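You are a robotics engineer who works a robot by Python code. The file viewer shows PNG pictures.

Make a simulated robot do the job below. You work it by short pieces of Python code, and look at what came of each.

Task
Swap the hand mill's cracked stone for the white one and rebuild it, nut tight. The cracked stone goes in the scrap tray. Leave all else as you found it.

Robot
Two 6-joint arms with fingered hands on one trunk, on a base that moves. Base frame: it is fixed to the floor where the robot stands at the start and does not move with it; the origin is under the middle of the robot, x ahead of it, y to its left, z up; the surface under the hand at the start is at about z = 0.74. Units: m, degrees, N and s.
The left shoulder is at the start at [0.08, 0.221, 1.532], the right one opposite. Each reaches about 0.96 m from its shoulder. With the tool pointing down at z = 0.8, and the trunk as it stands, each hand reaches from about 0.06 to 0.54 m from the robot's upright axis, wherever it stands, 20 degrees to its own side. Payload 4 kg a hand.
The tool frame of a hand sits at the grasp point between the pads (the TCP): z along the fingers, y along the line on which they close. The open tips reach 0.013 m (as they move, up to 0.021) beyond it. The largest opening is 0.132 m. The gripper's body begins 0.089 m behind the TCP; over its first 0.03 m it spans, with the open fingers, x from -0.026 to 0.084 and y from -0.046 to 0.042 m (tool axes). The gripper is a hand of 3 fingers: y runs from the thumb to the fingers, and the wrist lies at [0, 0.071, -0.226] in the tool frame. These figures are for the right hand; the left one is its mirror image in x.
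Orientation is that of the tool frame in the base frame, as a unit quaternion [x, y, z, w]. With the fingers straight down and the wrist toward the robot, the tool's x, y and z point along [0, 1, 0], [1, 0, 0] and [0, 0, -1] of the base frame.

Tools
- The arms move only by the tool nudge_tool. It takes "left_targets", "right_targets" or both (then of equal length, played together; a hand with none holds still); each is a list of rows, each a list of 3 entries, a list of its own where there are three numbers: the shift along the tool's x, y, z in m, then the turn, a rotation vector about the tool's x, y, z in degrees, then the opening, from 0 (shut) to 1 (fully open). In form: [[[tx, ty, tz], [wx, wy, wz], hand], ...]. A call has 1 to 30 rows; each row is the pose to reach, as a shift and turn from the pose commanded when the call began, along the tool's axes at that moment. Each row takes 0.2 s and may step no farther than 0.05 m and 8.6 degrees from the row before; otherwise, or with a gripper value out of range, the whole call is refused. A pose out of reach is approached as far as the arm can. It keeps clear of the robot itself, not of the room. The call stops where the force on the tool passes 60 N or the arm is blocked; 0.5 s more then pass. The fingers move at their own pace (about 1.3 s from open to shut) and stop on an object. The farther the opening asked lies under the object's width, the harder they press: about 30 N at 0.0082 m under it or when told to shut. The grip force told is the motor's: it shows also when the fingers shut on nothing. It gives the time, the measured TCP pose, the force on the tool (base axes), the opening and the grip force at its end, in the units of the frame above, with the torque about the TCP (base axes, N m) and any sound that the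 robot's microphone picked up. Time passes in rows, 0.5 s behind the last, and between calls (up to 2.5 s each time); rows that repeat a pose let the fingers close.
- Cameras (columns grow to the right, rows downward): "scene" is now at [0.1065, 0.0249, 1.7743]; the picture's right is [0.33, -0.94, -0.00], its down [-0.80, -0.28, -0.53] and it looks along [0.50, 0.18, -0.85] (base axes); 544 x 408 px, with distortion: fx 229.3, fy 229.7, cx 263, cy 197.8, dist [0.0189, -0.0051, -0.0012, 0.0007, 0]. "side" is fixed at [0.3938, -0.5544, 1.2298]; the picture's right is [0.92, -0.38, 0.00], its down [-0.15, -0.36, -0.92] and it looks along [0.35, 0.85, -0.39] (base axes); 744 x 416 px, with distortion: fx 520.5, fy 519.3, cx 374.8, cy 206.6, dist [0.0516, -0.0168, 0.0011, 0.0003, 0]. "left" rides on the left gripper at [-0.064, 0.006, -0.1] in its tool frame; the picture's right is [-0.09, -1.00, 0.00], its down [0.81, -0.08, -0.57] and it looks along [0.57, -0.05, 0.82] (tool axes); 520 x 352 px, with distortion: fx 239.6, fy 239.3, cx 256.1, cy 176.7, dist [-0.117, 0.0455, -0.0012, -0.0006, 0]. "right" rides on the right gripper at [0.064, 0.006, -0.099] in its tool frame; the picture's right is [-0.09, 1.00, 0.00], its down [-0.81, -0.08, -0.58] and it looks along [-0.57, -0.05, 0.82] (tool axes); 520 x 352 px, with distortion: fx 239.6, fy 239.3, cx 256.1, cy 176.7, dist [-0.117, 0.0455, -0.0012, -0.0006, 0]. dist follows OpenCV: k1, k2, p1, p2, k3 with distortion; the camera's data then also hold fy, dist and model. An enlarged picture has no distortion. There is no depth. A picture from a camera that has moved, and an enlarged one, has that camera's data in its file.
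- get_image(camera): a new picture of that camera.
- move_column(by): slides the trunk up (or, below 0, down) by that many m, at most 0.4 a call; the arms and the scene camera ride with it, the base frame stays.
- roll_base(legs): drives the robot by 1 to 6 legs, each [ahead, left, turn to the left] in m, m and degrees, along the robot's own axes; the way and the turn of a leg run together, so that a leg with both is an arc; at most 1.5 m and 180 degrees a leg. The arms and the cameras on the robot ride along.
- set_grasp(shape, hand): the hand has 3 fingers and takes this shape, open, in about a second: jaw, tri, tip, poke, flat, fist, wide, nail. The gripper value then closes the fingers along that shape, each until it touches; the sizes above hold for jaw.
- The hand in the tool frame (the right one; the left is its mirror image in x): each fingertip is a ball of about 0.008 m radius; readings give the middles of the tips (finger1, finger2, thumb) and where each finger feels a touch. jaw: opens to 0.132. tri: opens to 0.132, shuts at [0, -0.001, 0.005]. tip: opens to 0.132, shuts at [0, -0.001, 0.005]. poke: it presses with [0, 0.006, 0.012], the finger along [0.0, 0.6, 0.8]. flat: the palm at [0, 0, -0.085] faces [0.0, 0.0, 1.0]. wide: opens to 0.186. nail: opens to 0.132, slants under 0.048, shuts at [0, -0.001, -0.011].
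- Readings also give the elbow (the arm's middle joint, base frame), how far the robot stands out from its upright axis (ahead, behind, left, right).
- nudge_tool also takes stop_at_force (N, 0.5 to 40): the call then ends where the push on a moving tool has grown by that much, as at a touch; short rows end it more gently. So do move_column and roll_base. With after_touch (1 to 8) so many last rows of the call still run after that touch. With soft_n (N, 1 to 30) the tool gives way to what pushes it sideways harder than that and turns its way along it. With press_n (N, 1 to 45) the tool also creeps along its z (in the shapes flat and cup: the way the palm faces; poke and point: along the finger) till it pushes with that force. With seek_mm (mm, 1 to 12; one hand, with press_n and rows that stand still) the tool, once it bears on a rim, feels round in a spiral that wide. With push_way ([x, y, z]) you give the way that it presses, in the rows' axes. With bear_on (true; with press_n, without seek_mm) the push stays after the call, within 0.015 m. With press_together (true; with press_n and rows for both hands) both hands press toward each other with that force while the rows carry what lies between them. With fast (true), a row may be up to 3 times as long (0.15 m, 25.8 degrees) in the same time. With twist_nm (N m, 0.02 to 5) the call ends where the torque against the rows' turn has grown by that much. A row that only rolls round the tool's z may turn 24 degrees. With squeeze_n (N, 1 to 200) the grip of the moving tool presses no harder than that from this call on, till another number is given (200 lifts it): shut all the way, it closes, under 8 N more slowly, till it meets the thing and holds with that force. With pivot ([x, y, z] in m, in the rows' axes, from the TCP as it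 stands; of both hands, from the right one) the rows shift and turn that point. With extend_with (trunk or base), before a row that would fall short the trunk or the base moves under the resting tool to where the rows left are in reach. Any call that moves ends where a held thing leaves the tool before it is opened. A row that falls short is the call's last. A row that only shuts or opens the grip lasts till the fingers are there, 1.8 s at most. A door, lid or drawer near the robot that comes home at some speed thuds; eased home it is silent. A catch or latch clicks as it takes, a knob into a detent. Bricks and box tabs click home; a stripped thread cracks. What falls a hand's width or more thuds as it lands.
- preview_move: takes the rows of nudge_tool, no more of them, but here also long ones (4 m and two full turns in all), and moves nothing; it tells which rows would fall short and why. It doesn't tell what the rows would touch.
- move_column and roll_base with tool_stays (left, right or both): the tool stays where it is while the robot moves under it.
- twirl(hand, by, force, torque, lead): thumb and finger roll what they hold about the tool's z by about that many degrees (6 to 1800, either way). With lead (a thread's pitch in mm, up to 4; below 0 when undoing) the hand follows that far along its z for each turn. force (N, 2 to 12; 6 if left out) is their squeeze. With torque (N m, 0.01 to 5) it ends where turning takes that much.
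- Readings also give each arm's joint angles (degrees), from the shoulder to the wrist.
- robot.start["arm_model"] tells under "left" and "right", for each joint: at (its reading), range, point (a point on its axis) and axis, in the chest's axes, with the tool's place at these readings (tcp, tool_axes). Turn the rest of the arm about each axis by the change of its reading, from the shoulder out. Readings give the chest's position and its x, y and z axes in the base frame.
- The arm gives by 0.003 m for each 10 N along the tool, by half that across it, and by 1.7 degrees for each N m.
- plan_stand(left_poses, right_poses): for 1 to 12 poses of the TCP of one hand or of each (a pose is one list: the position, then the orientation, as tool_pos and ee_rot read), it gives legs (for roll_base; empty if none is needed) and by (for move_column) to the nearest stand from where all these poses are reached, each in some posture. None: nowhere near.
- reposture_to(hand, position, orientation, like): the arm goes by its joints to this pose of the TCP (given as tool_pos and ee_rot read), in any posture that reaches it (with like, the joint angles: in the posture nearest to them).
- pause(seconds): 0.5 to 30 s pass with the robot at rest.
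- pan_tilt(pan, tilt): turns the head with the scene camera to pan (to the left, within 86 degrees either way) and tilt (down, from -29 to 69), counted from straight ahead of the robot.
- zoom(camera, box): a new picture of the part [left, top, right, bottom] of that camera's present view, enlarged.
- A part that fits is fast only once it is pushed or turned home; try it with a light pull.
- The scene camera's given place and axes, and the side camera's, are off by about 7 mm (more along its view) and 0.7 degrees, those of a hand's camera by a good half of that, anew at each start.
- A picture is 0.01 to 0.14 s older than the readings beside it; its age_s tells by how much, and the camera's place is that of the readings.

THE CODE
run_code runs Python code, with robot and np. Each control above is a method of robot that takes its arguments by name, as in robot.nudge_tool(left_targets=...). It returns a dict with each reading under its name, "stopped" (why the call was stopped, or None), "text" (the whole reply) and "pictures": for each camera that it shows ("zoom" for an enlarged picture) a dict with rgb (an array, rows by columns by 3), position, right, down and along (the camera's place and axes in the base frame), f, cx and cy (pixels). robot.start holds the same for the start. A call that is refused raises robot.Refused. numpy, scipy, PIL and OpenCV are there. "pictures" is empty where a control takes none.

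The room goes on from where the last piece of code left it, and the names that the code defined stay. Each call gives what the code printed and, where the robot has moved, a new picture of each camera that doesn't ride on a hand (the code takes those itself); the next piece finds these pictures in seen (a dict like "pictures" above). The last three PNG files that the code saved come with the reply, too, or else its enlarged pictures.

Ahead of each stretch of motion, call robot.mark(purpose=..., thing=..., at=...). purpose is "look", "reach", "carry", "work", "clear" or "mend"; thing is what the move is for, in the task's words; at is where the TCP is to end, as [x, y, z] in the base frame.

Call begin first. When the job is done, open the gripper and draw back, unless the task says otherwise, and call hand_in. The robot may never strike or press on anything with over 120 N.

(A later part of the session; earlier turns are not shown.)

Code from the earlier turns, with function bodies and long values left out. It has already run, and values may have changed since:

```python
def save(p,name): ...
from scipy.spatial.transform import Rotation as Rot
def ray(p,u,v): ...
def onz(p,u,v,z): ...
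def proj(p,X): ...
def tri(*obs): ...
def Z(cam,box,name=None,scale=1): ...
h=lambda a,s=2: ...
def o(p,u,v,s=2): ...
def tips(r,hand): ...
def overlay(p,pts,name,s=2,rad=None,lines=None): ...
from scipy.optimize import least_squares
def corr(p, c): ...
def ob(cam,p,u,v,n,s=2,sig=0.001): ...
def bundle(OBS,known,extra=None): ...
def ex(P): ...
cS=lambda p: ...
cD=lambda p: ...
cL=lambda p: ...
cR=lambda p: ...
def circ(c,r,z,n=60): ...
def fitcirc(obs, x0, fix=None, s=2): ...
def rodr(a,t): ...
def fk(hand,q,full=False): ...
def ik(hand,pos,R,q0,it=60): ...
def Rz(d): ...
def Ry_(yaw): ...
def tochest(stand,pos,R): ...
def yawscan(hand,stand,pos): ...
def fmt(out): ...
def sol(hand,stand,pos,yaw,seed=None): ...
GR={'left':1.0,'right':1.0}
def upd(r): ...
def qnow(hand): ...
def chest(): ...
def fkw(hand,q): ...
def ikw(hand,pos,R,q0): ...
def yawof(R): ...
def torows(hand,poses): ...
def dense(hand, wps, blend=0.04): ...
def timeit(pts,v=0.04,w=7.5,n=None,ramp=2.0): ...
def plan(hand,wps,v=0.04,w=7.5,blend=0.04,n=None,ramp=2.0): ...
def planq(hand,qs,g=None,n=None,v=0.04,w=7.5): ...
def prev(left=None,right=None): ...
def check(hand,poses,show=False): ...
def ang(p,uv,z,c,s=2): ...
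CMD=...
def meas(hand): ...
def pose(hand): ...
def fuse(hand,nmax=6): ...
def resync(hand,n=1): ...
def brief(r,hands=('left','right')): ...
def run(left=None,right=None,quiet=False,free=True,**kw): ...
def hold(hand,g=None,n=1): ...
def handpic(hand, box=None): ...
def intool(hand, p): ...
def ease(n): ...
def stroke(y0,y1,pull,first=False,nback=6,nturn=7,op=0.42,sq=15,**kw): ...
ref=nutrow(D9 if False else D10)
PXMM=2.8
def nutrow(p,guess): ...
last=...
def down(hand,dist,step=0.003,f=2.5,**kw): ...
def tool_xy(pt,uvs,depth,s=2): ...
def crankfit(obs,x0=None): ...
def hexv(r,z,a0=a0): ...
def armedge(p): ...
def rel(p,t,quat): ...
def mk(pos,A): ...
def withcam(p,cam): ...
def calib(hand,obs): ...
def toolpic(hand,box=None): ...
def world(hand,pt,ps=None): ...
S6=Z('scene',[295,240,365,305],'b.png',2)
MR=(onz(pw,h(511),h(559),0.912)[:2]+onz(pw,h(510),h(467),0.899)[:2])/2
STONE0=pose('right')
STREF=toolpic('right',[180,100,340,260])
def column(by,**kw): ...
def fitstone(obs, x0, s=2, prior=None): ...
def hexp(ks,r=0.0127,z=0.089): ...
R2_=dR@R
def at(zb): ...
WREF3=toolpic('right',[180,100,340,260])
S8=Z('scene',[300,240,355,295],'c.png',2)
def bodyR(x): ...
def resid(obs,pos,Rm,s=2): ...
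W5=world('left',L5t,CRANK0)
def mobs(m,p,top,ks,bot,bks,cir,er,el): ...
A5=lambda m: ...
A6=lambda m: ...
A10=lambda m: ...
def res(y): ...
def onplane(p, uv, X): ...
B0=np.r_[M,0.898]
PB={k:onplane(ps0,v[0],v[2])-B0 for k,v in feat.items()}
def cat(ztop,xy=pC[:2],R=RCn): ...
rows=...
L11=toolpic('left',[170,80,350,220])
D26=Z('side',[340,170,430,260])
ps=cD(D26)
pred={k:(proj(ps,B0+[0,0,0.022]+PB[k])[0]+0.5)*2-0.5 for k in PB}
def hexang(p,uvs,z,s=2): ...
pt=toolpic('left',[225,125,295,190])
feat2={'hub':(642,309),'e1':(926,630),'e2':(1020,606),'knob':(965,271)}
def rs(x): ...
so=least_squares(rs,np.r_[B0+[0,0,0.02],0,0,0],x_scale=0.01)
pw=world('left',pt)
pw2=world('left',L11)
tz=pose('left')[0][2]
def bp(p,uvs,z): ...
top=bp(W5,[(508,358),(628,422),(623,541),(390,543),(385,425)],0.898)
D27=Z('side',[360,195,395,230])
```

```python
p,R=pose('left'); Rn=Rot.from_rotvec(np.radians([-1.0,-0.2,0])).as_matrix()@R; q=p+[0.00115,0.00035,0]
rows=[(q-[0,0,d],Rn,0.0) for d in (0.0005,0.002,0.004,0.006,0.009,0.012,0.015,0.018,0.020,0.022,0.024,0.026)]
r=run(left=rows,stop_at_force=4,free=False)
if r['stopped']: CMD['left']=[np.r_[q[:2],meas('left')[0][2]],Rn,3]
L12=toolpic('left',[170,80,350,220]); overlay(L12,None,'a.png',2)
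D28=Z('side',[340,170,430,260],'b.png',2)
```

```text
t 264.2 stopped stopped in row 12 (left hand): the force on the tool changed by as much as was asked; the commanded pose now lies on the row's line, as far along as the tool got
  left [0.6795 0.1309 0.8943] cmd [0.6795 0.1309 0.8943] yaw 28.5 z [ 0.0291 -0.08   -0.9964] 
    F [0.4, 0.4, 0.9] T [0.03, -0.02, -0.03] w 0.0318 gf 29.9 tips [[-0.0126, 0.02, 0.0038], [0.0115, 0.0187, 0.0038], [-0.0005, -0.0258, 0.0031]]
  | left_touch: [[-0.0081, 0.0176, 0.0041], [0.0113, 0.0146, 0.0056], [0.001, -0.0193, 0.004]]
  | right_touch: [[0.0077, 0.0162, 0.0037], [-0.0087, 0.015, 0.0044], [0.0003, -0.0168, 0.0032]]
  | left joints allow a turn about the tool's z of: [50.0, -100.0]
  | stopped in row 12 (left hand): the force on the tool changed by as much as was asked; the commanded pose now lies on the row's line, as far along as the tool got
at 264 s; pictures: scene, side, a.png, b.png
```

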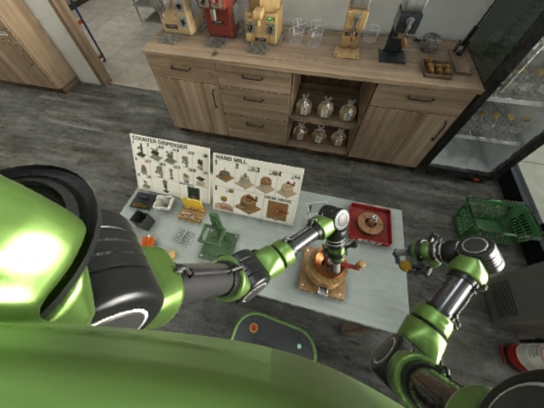

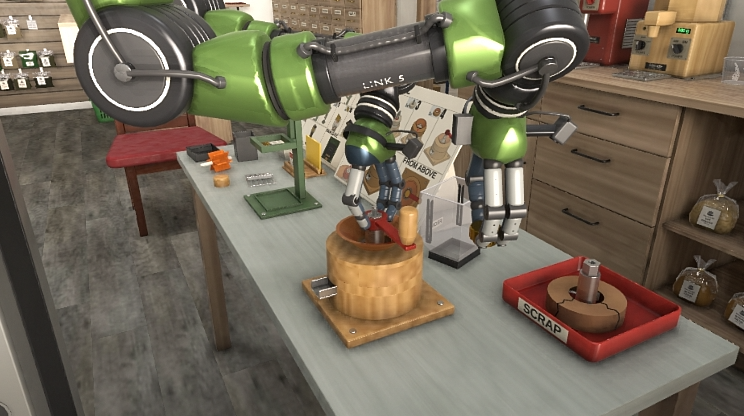

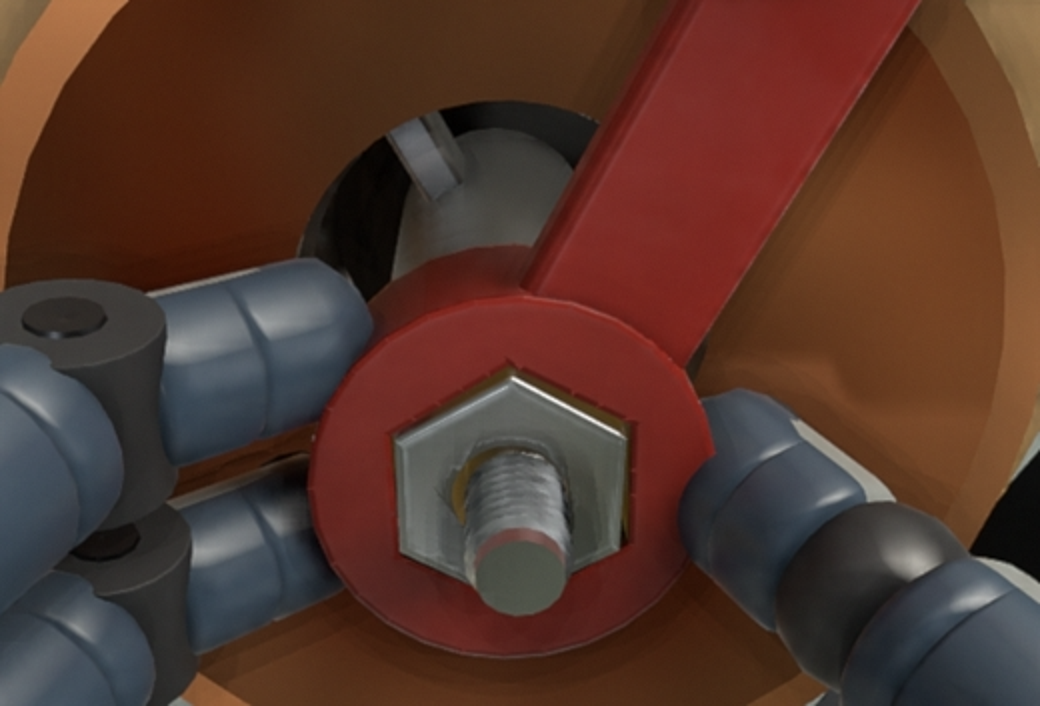

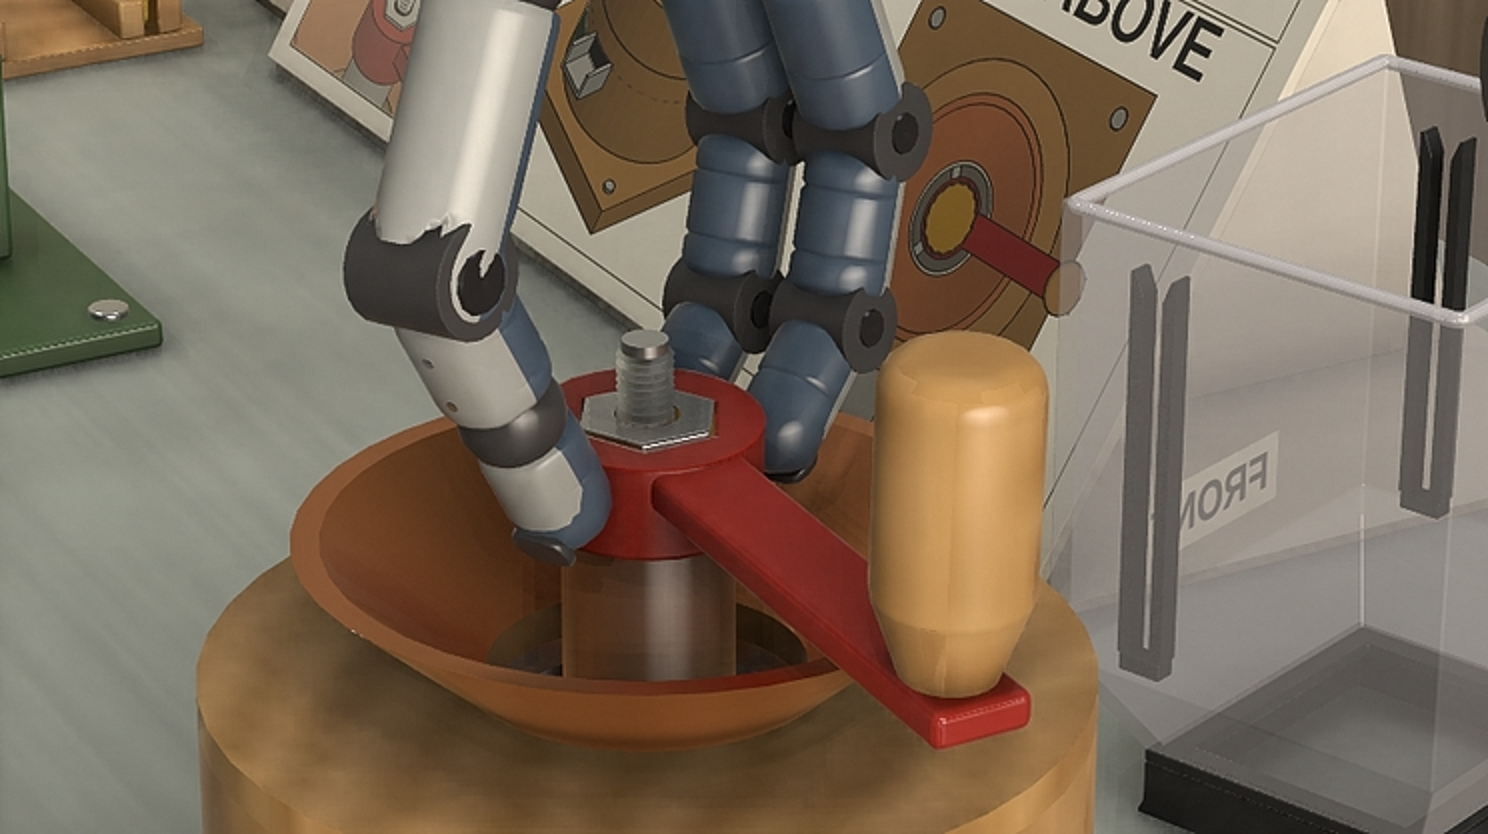

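```python
p,R=pose('left')
robot.mark(purpose='clear',thing='crank',at=[0.66,0.40,1.01])
rows=hold('left',0.45); GR['left']=0.45
rows+=plan('left',[([*p[:2],0.965],40,0.5),([0.66,0.40,1.01],90,1.0)],v=0.04,blend=0.03)
assert check('left',rows)<1e-3
r=run(left=rows)
D29=Z('side',[340,170,430,260],'c.png',2)
robot.mark(purpose='carry',thing='nut: onto the spindle',at=[*MR,0.926])
nut_t=np.array([-0.001,0,0])
def nat(z,yaw,xy=None): return np.r_[MR if xy is None else xy,z]-Ry_(yaw)@nut_t
rows=plan('right',[([0.70,0.0,0.99],-95),(nat(0.975,-75),-75),(nat(0.937,-62),-62)],v=0.03,blend=[0.05,0.02])
assert check('right',rows,True)<1e-3
r=run(right=rows)
NUT4=toolpic('right',[180,80,340,220]); pw=world('right',NUT4); overlay(pw,None,'a.png',2,lines=[circ(MR,0.020,0.898),circ(MR,0.0185,0.9395)])
D30=Z('side',[355,180,400,230],'b.png',2)
```

```text
left 12 rows, worst 0.0001 min [ -35.   -6.   66.   38. -106.   62.] max [   1.   19.  116.   42. -100.  102.]
t 268.1 stopped None
  left [0.6608 0.4011 1.0101] cmd [0.6602 0.4003 1.01  ] yaw 90.0 z [-0.004  0.002 -1.   ] 
    F [-0.1, 0.2, -0.9] T [0.02, 0.0, -0.01] w 0.1316 gf 0.1 tips [[-0.0127, 0.0736, 0.0049], [0.0121, 0.0741, 0.0051], [0.0005, -0.0747, 0.004]]
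  | right_touch: [[0.0092, 0.015, 0.0035], [-0.0087, 0.0165, 0.0053], [0.0, -0.0176, 0.0041]]
  | left joints allow a turn about the tool's z of: [10.0, -70.0]
[ 0.719 -0.093  0.971] -104 0 [  26.    6.   96.   41. -107.   89.] 0.0001
[ 0.715 -0.073  0.975] -102 0 [  24.    4.   99.   41. -107.   90.] 0.0
[ 0.709 -0.046  0.981] -100 0 [  20.    3.  102.   41. -108.   91.] 0.0
[ 0.704 -0.018  0.985] -97 0 [  17.    1.  104.   42. -108.   93.] 0.0
[0.699 0.01  0.986] -93 0 [  13.    0.  106.   42. -108.   93.] 0.0
[0.694 0.038 0.985] -89 0 [   9.   -1.  106.   42. -108.   93.] 0.0
[0.689 0.066 0.982] -85 0 [   4.   -1.  106.   42. -107.   93.] 0.0
[0.685 0.093 0.979] -81 0 [  -0.   -1.  106.   42. -107.   93.] 0.0
[0.68  0.121 0.975] -76 0 [  -5.   -1.  105.   41. -106.   92.] 0.0
[0.678 0.131 0.958] -69 0 [  -6.   -0.  101.   41. -108.   86.] 0.0
[0.678 0.131 0.942] -64 0 [  -7.    1.   97.   40. -109.   80.] 0.0
[0.678 0.131 0.937] -62 0 [  -7.    1.   96.   39. -109.   78.] 0.0001
right 12 rows, worst 0.0001 min [  -7.   -1.   96.   39. -109.   78.] max [  26.    6.  106.   42. -106.   93.]
t 271.0 stopped None
  right [0.6787 0.1304 0.9373] cmd [0.6783 0.1308 0.9371] yaw -61.9 z [-0.0019 -0.0005 -1.    ] 
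    F [-0.2, -0.1, -0.9] T [0.04, 0.0, 0.04] w 0.0284 gf 15.1 tips [[0.0118, 0.0192, 0.004], [-0.0123, 0.0205, 0.0055], [0.0, -0.0241, 0.0044]]
  | right_touch: [[0.0091, 0.0146, 0.0044], [-0.0088, 0.0156, 0.0042], [-0.0002, -0.018, 0.0029]]
  | right joints allow a turn about the tool's z of: [90.0, -10.0]
at 271 s; pictures: scene, side, c.png, a.png, b.png
```

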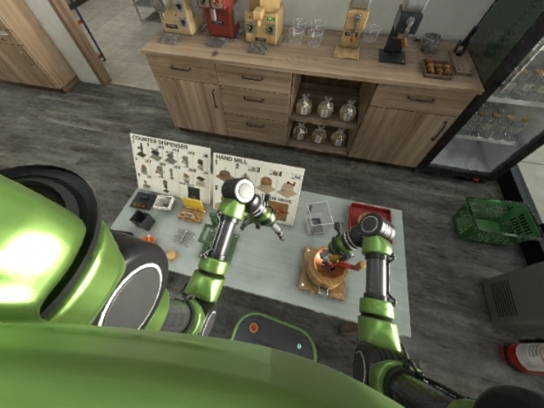

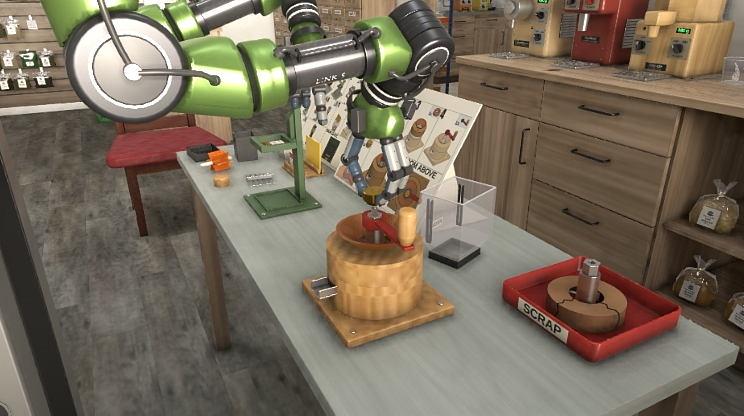

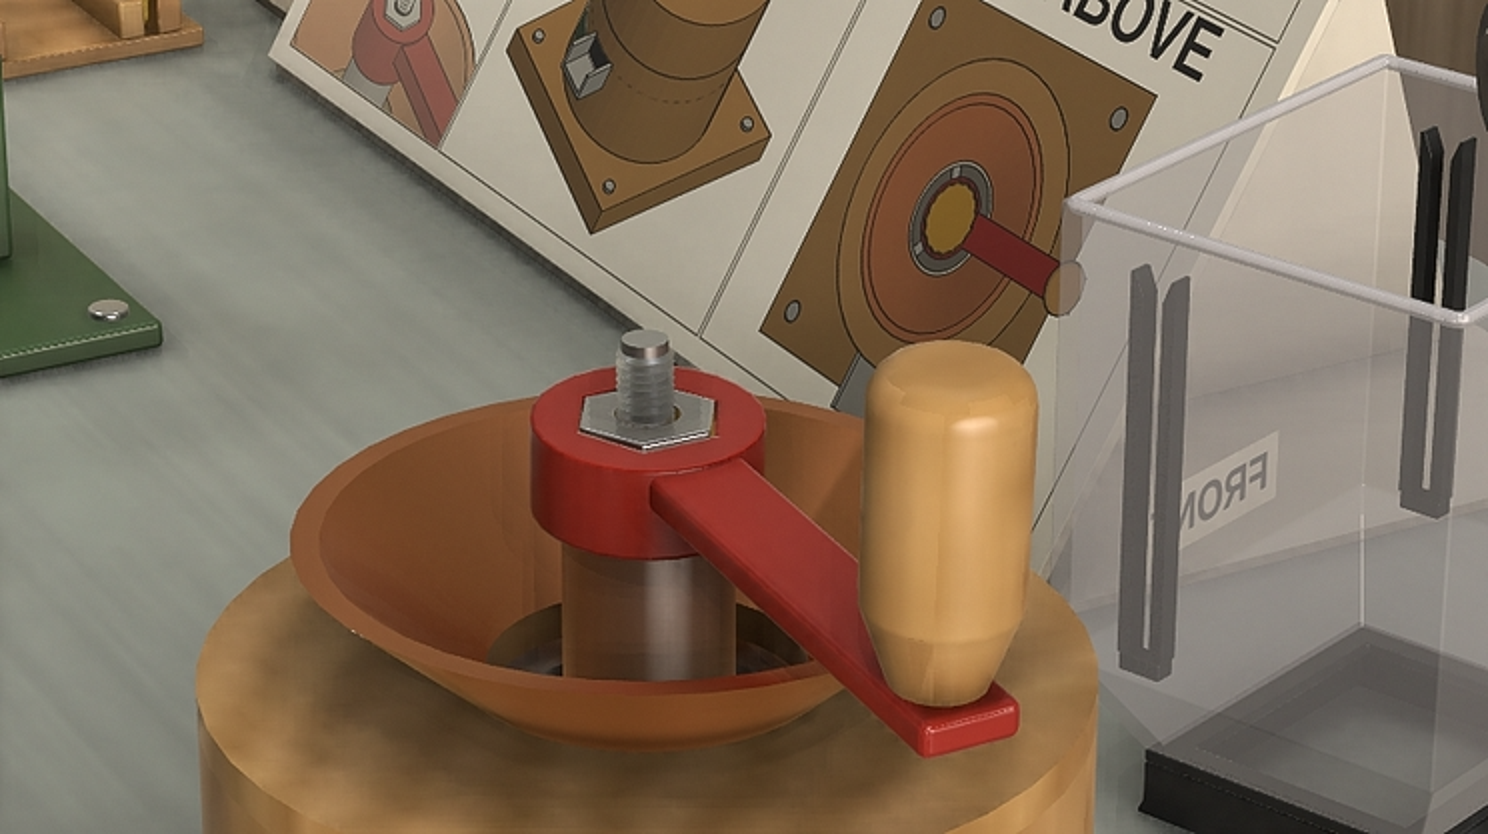

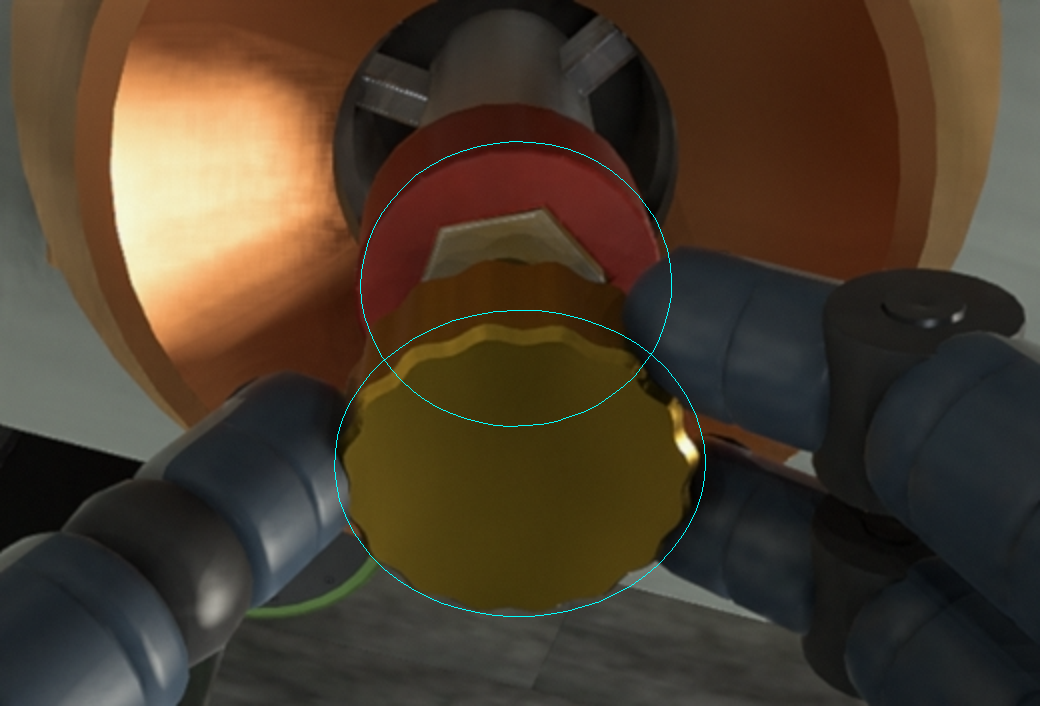

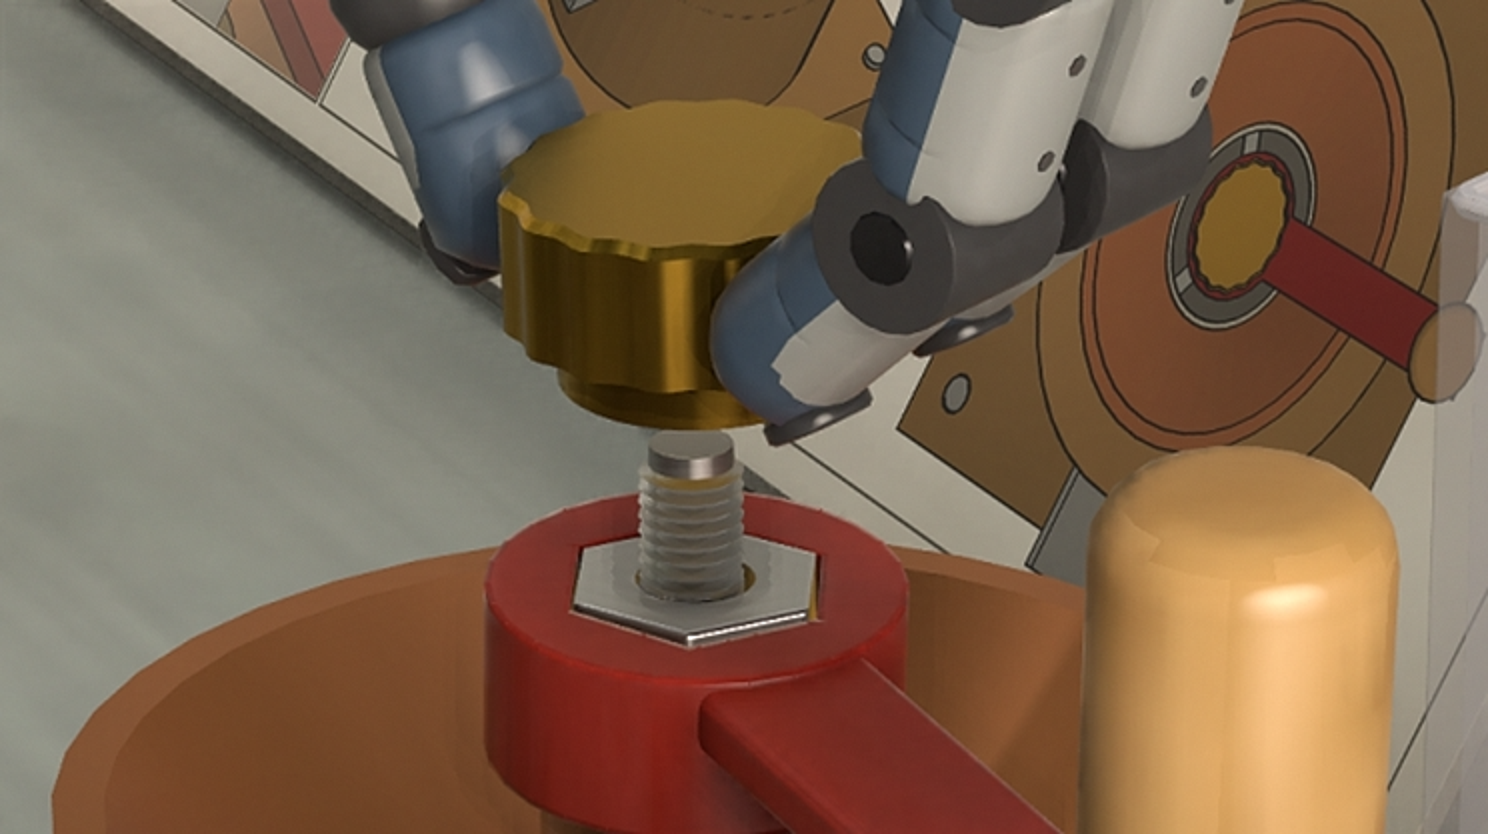

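```python
p,R=pose('right'); q=p+[-0.0004,0,0]
rows=[(q-[0,0,d],R,0.0) for d in (0.003,0.006,0.008,0.010,0.012,0.0135,0.015,0.0165,0.018)]
r=run(right=rows,stop_at_force=3,free=False)
if r['stopped']: CMD['right']=[np.r_[q[:2],meas('right')[0][2]],R,3]
D31=Z('side',[340,170,430,260],'b.png',2)
n_=nutrow(D31,117); print('rise',(ref-n_)/PXMM+0.23)
NUT5=toolpic('right',[190,100,330,220]); overlay(NUT5,None,'a.png',2)
```

```text
t 273.2 stopped stopped in row 9 (right hand): the force on the tool changed by as much as was asked; the commanded pose now lies on the row's line, as far along as the tool got
  right [0.6796 0.1309 0.9227] cmd [0.6796 0.1309 0.9227] yaw -61.9 z [-0.0044  0.001  -1.    ] 
    F [-0.7, 2.0, -1.8] T [-0.01, 0.06, 0.0] w 0.0283 gf 15.3 tips [[0.0118, 0.0192, 0.004], [-0.0123, 0.0205, 0.0055], [0.0, -0.0241, 0.0044]]
  | right_touch: [[0.009, 0.0131, 0.0025], [-0.0088, 0.0147, 0.0049], [-0.0003, -0.0181, 0.0033]]
  | right joints allow a turn about the tool's z of: [90.0, -10.0]
  | stopped in row 9 (right hand): the force on the tool changed by as much as was asked; the commanded pose now lies on the row's line, as far along as the tool got
rise 5.743215870962551
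at 273 s; pictures: scene, side, b.png, a.png
```

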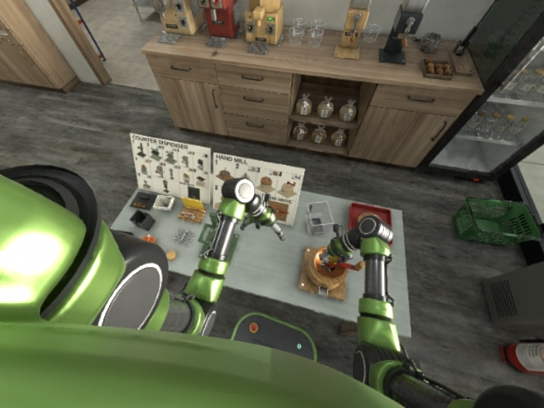

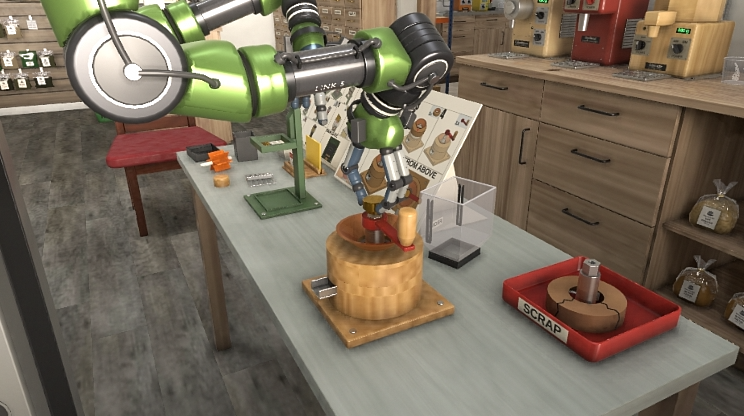

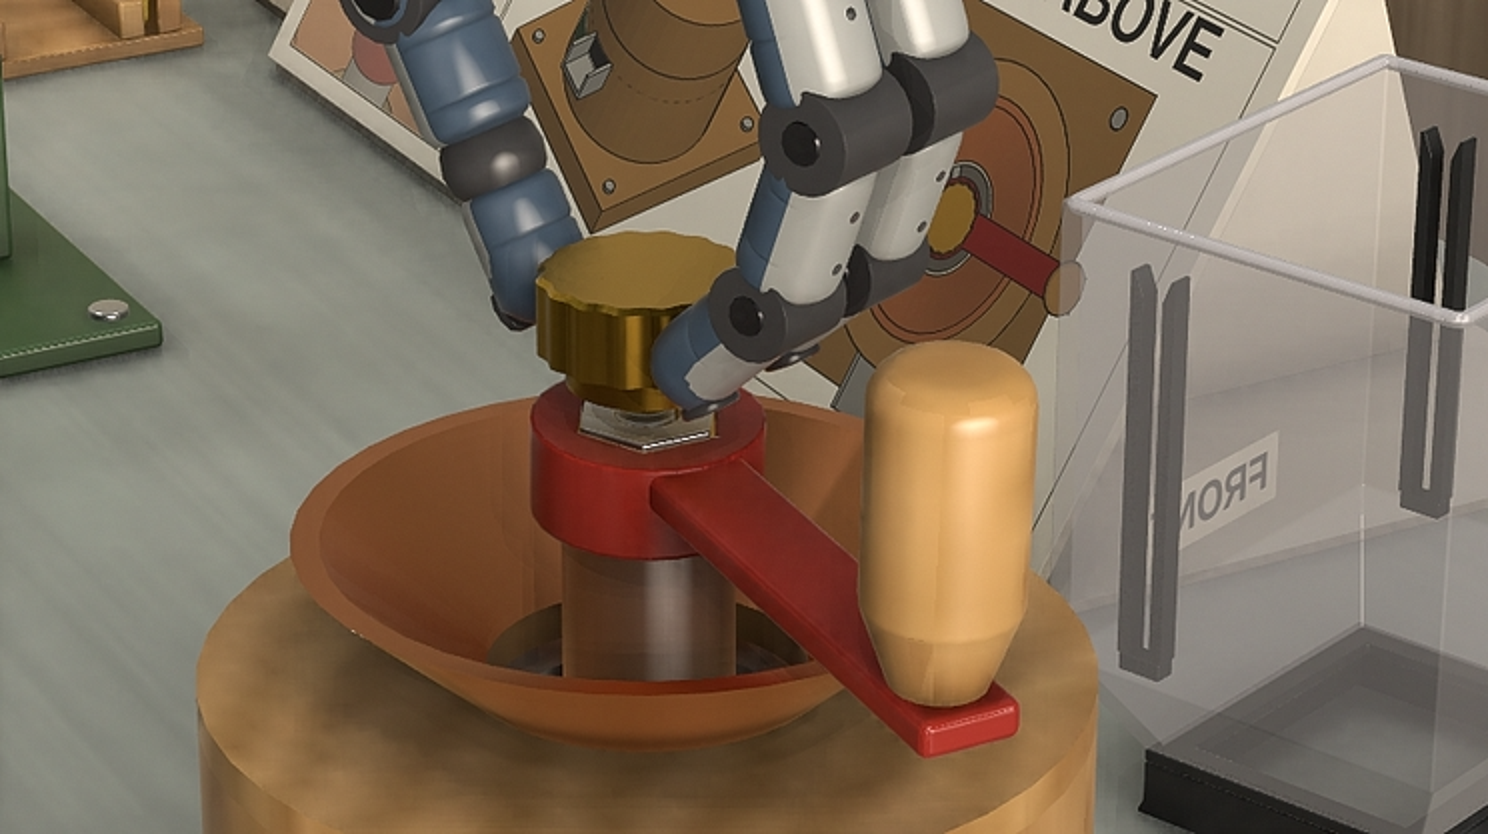

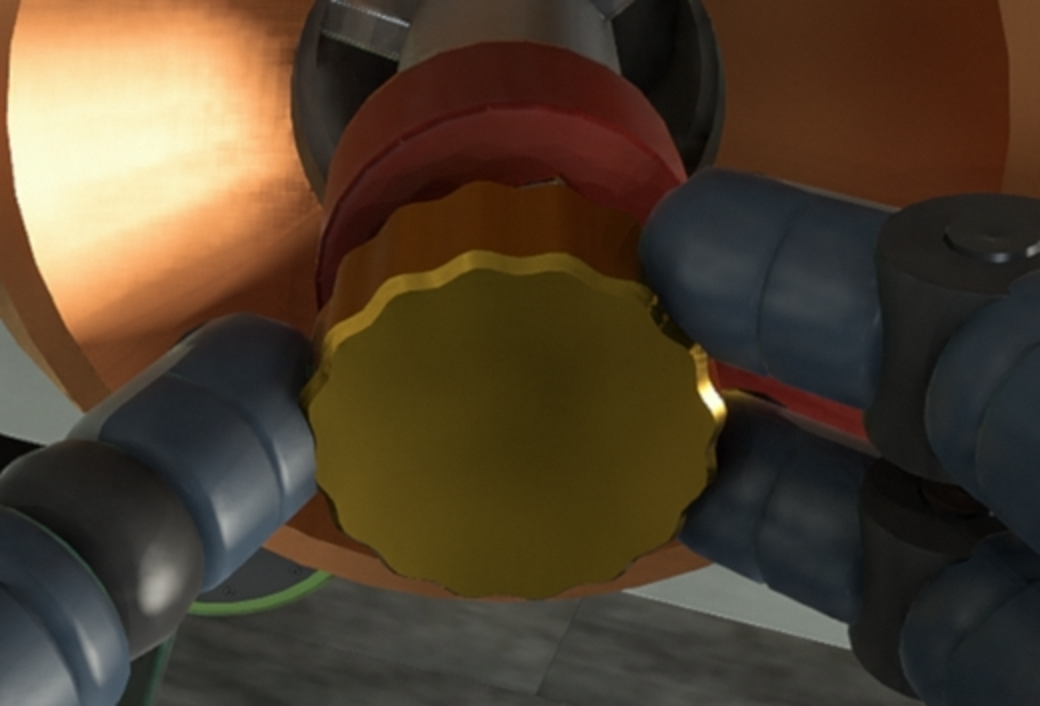

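```python
robot.mark(purpose='work',thing='nut: screw it down',at=[0.677,0.131,0.918])
p,R=pose('right'); AX=p[:2]+[-0.001,0.0007]; NZ={'z':p[2],'deg':0.0}
def report(r):
    global last
    D=Z('side',[340,170,430,260],'b.png',2)
    print('t',r['t'],r['stopped'],'deg',round(NZ['deg']),meas('right')[0],'yaw %.1f'%yawof(meas('right')[1]),'F',r.get('right_mean force',r['right_contact_force']),'T',r['right_torque'],'w',r['right_grip_width'],[l for l in r['text'].split('\n') if 'sound' in l or 'heard' in l or 'short' in l])
    return D
y0,y1=yawof(R),-152; rows=[]
for s in ease(10):
    rows.append((np.r_[p[:2]+(AX-p[:2])*min(1,3*s),p[2]-0.0012*min(1,4*s)+0.0015*(y1-y0)/360*s],Ry_(y0+(y1-y0)*s),0.0))
r=run(right=rows,free=False,quiet=True,twist_nm=0.2)
NZ['deg']+=y0-y1; NZ['z']+=0.0015*(y1-y0)/360
D32=report(r); print((ref-nutrow(D32,117))/PXMM+0.23)
NUT5=toolpic('right',[190,100,330,220]); overlay(NUT5,None,'a.png',2)
```

```text
t 275.8 None deg 90 [0.6778 0.1307 0.9212] yaw -151.8 F [1.1, -2.2, 1.5] T [-0.01, 0.03, 0.03] w 0.028 []
5.380205738316361
at 276 s; pictures: scene, side, b.png, a.png
```

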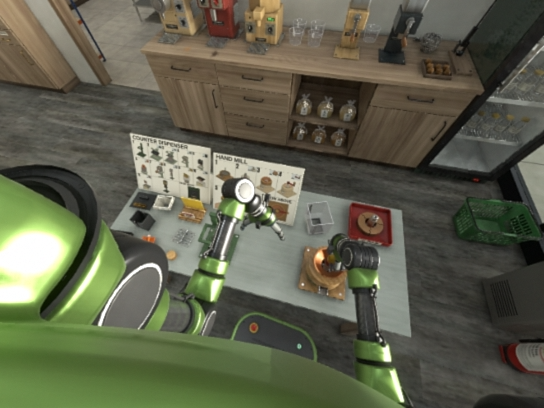

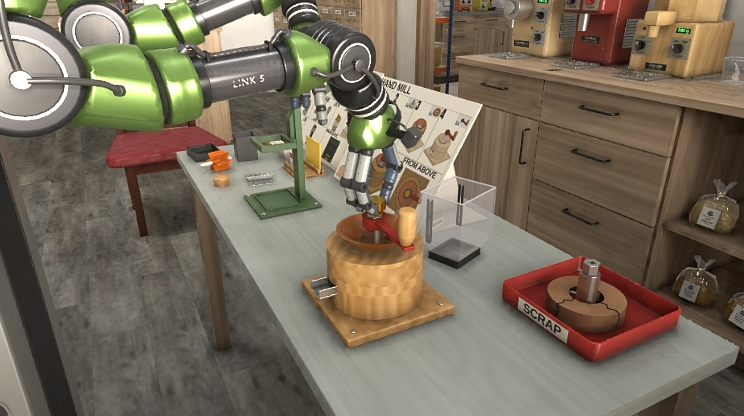

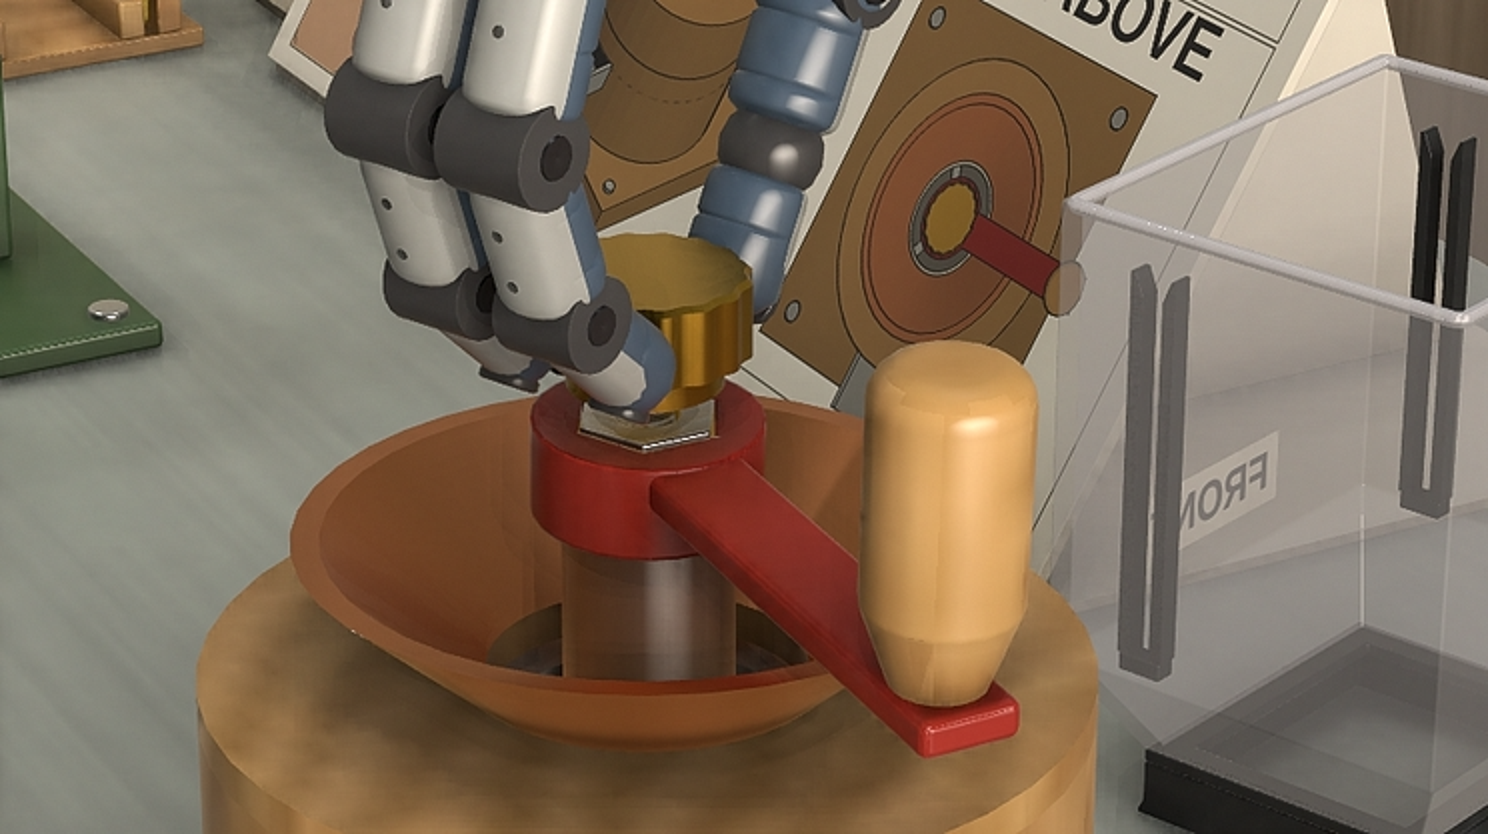

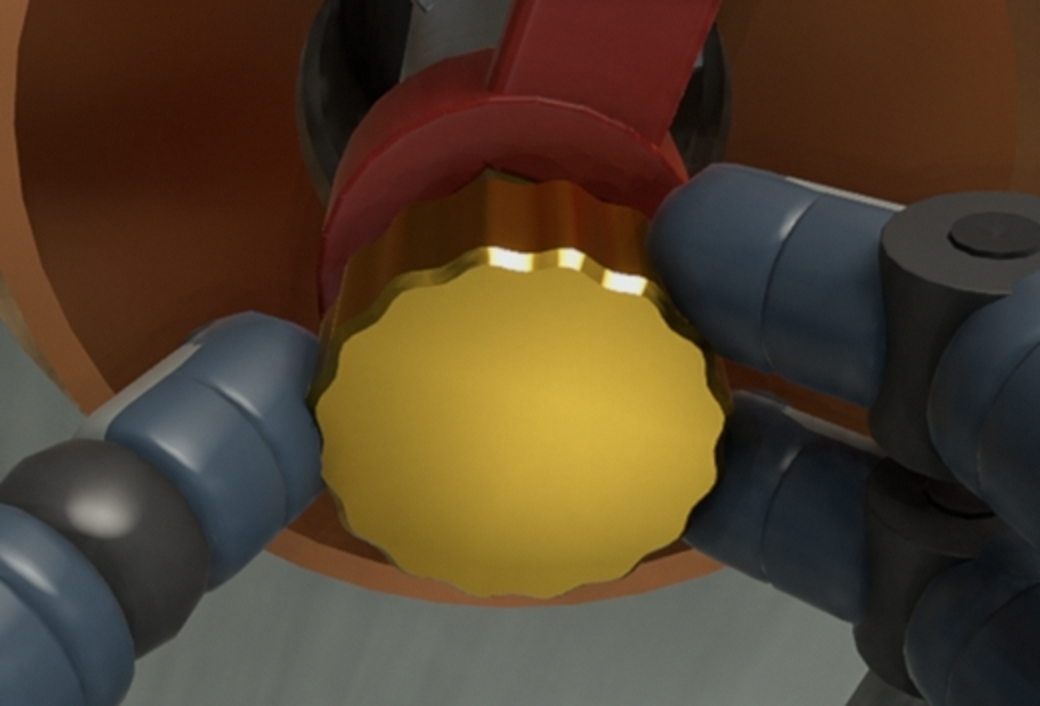

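```python
AX=np.array([0.6773,0.1309]); NZ['z']+=0.0006; last=nutrow(D32,117)
def regrip(y0,op=0.38,nback=6):
    p,R=pose('right'); ya=yawof(R); base=np.r_[AX,NZ['z']]; rows=[(p,R,op)]
    for s in ease(nback): rows.append((p+(base-p)*s,Ry_(ya+(y0-ya)*s),op))
    rows.append((base,Ry_(y0),0.0)); return rows,base
def cw(y0=-56,y1=-152):
    rows,base=regrip(y0); dz=0.0015*(y1-y0)/360
    for s in ease(7): rows.append((base+[0,0,(dz-0.0005)*s],Ry_(y0+(y1-y0)*s),0.0))
    r=run(right=rows,free=False,quiet=True,squeeze_n=15)
    NZ['deg']+=y0-y1; NZ['z']+=dz; return r
for k in range(12):
    r=cw(); D32=report(r); last=nutrow(D32,last+1); rise=(ref-last)/PXMM+0.23; print('    rise',round(rise,2))
    if r['stopped'] or rise<0.85 or abs(r['right_torque'][2])>0.15: break
```

```text
t 281.9 None deg 186 [0.6782 0.1307 0.9212] yaw -152.0 F [1.9, 3.6, -0.6] T [0.01, 0.1, 0.05] w 0.0276 []
    rise 5.12
t 287.7 None deg 282 [0.6784 0.1307 0.9208] yaw -151.9 F [-1.0, 1.3, -0.4] T [-0.03, 0.03, 0.0] w 0.0292 []
    rise 4.67
t 293.8 None deg 378 [0.6781 0.1307 0.9208] yaw -152.0 F [0.7, 1.0, 1.9] T [0.02, 0.04, -0.03] w 0.0288 []
    rise 4.41
t 299.2 None deg 474 [0.6785 0.1308 0.9193] yaw -151.8 F [1.3, 0.1, 0.7] T [0.01, 0.01, 0.04] w 0.0296 []
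    rise 4.01
t 305.1 None deg 570 [0.6788 0.131  0.9191] yaw -152.0 F [2.4, 0.2, -0.7] T [0.03, 0.01, 0.05] w 0.0291 []
    rise 3.73
t 310.7 None deg 666 [0.677  0.1302 0.9209] yaw -152.1 F [0.3, 0.8, 0.1] T [-0.03, 0.04, 0.04] w 0.0295 []
    rise 3.39
t 316.6 None deg 762 [0.6785 0.13   0.9191] yaw -152.0 F [1.9, 0.1, -0.3] T [-0.02, 0.01, 0.03] w 0.0295 []
    rise 3.02
t 322.2 None deg 858 [0.6783 0.1297 0.9189] yaw -152.0 F [-0.1, 0.6, -1.3] T [0.02, 0.01, 0.02] w 0.0302 []
    rise 2.65
t 327.6 None deg 954 [0.6784 0.13   0.9187] yaw -151.7 F [2.4, 1.6, -0.1] T [0.0, 0.0, 0.05] w 0.0278 []
    rise 2.3
t 333.0 None deg 1050 [0.6784 0.1313 0.9174] yaw -152.0 F [0.3, 1.0, -0.1] T [-0.01, 0.06, 0.05] w 0.0284 []
    rise 1.96
t 338.8 None deg 1146 [0.6785 0.1312 0.9171] yaw -151.7 F [1.1, 1.7, 0.7] T [-0.04, 0.07, 0.03] w 0.0283 []
    rise 1.57
t 344.6 None deg 1242 [0.6773 0.1307 0.9157] yaw -152.0 F [-0.7, 2.6, 0.9] T [-0.08, 0.01, 0.05] w 0.0293 []
    rise 1.18
at 345 s; pictures: scene, side, b.png
```

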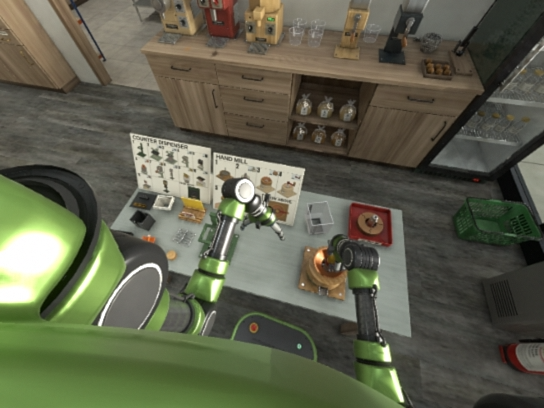

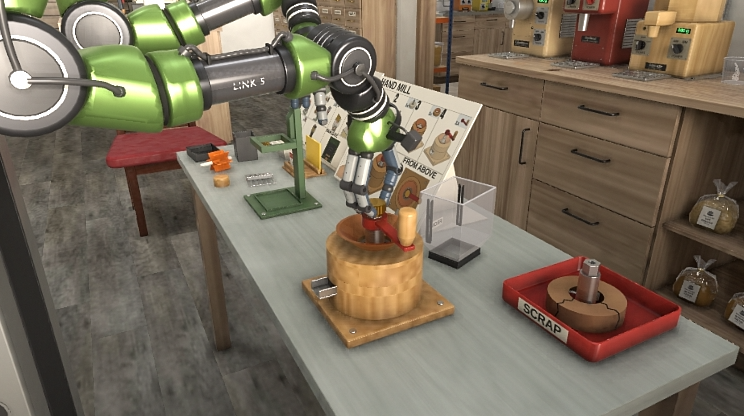

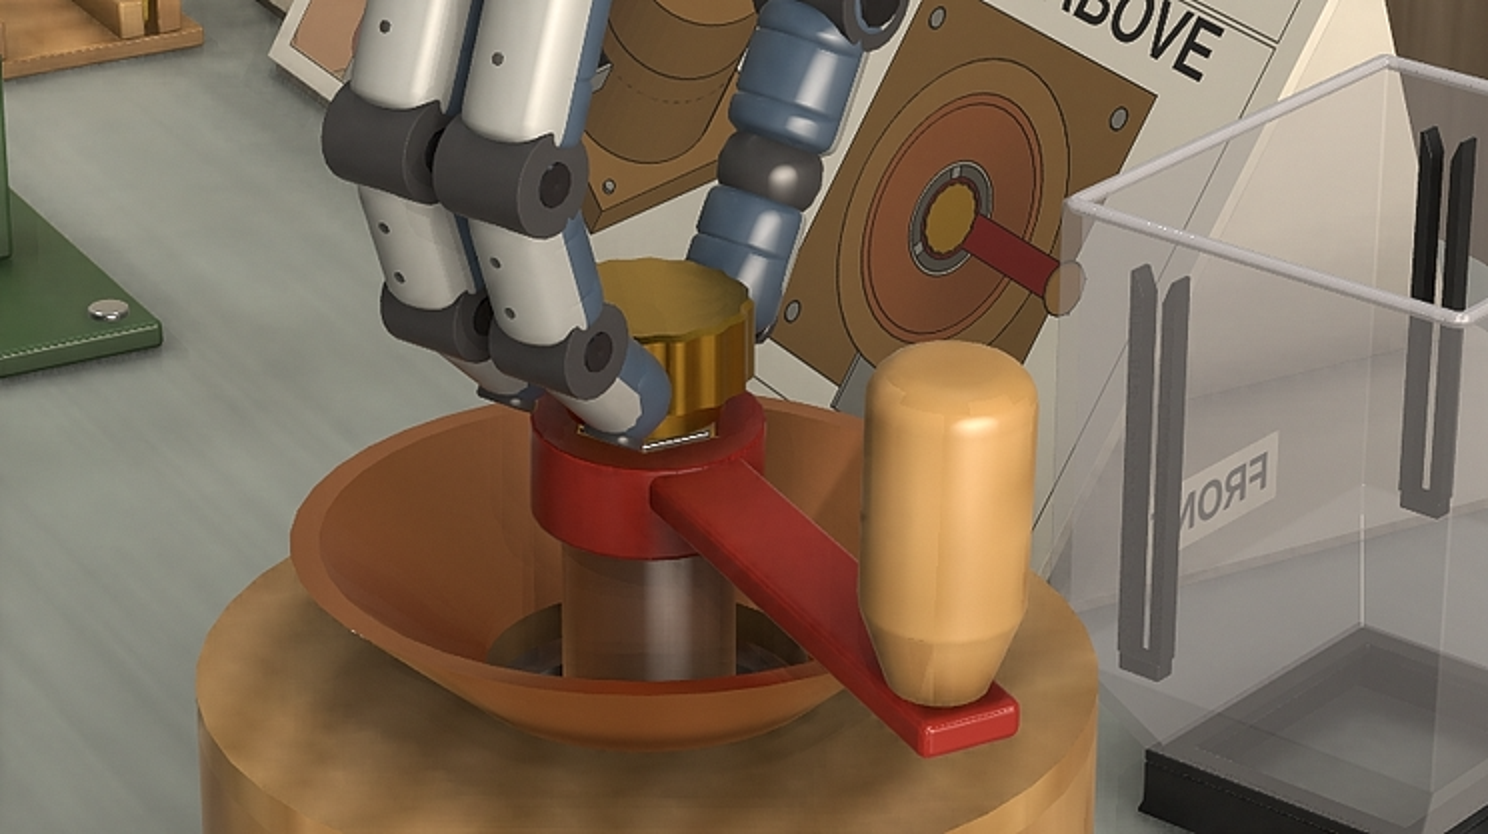

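```python
for k in range(2):
    r=cw(); D32=report(r); last=nutrow(D32,last+1); rise=(ref-last)/PXMM+0.23; print('    rise',round(rise,2))
    if r['stopped'] or abs(r['right_torque'][2])>0.15: break
def slowcw(y0=-56,y1=-152,step=4,tw=0.18,sq=15,grip=True):
    if grip:
        rows,base=regrip(y0); run(right=rows+[rows[-1]],free=False,quiet=True,squeeze_n=sq)
    p,R=pose('right'); y0=yawof(R); n=int(np.ceil(abs(y1-y0)/step))
    rows=[(p+[0,0,0.0015*(y1-y0)/360*(i+1)/n],Ry_(y0+(y1-y0)*(i+1)/n),0.0) for i in range(n)]
    r=run(right=rows,free=False,quiet=True,twist_nm=tw,squeeze_n=sq)
    ye=yawof(meas('right')[1]) if r['stopped'] else y1
    if r['stopped']: CMD['right']=[p+[0,0,0.0015*(ye-y0)/360],Ry_(ye),3]
    NZ['deg']+=y0-ye; NZ['z']+=0.0015*(ye-y0)/360
    return r
if not r['stopped'] and abs(r['right_torque'][2])<0.15:
    r=slowcw(); D32=report(r); print(r['text'][-400:])
```

```text
t 350.5 None deg 1338 [0.6777 0.1317 0.9164] yaw -152.0 F [1.7, 1.1, -0.4] T [-0.05, 0.01, 0.02] w 0.03 []
    rise 0.83
t 356.2 None deg 1434 [0.6766 0.1302 0.9167] yaw -152.0 F [-1.3, 1.9, 0.4] T [0.01, 0.05, 0.04] w 0.0307 []
    rise 0.5
t 365.2 stopped in row 19 (right hand): the torque grew by the amount asked; the commanded pose is now the measured one deg 1506 [0.6775 0.1311 0.9173] yaw -128.3 F [1.4, 1.6, 0.2] T [-0.02, 0.02, 0.08] w 0.0307 []
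0.0]
trunk travel left (down, up): [-0.784, 0.056]
robot x, y, heading: [0.2432, 0.2421, 0.1]
stands out: [0.506, 0.29, 0.294, 0.303]
chest position: [0.2473, 0.2414, 1.5317]
chest axes: [[1.0, 0.0036, -0.0017], [-0.0036, 1.0, -0.0002], [0.0017, 0.0002, 1.0]]
head pan, tilt: [19.4, 57.5]
stopped in row 19 (right hand): the torque grew by the amount asked; the commanded pose is now the measured one
at 365 s; pictures: scene, side, b.png
```

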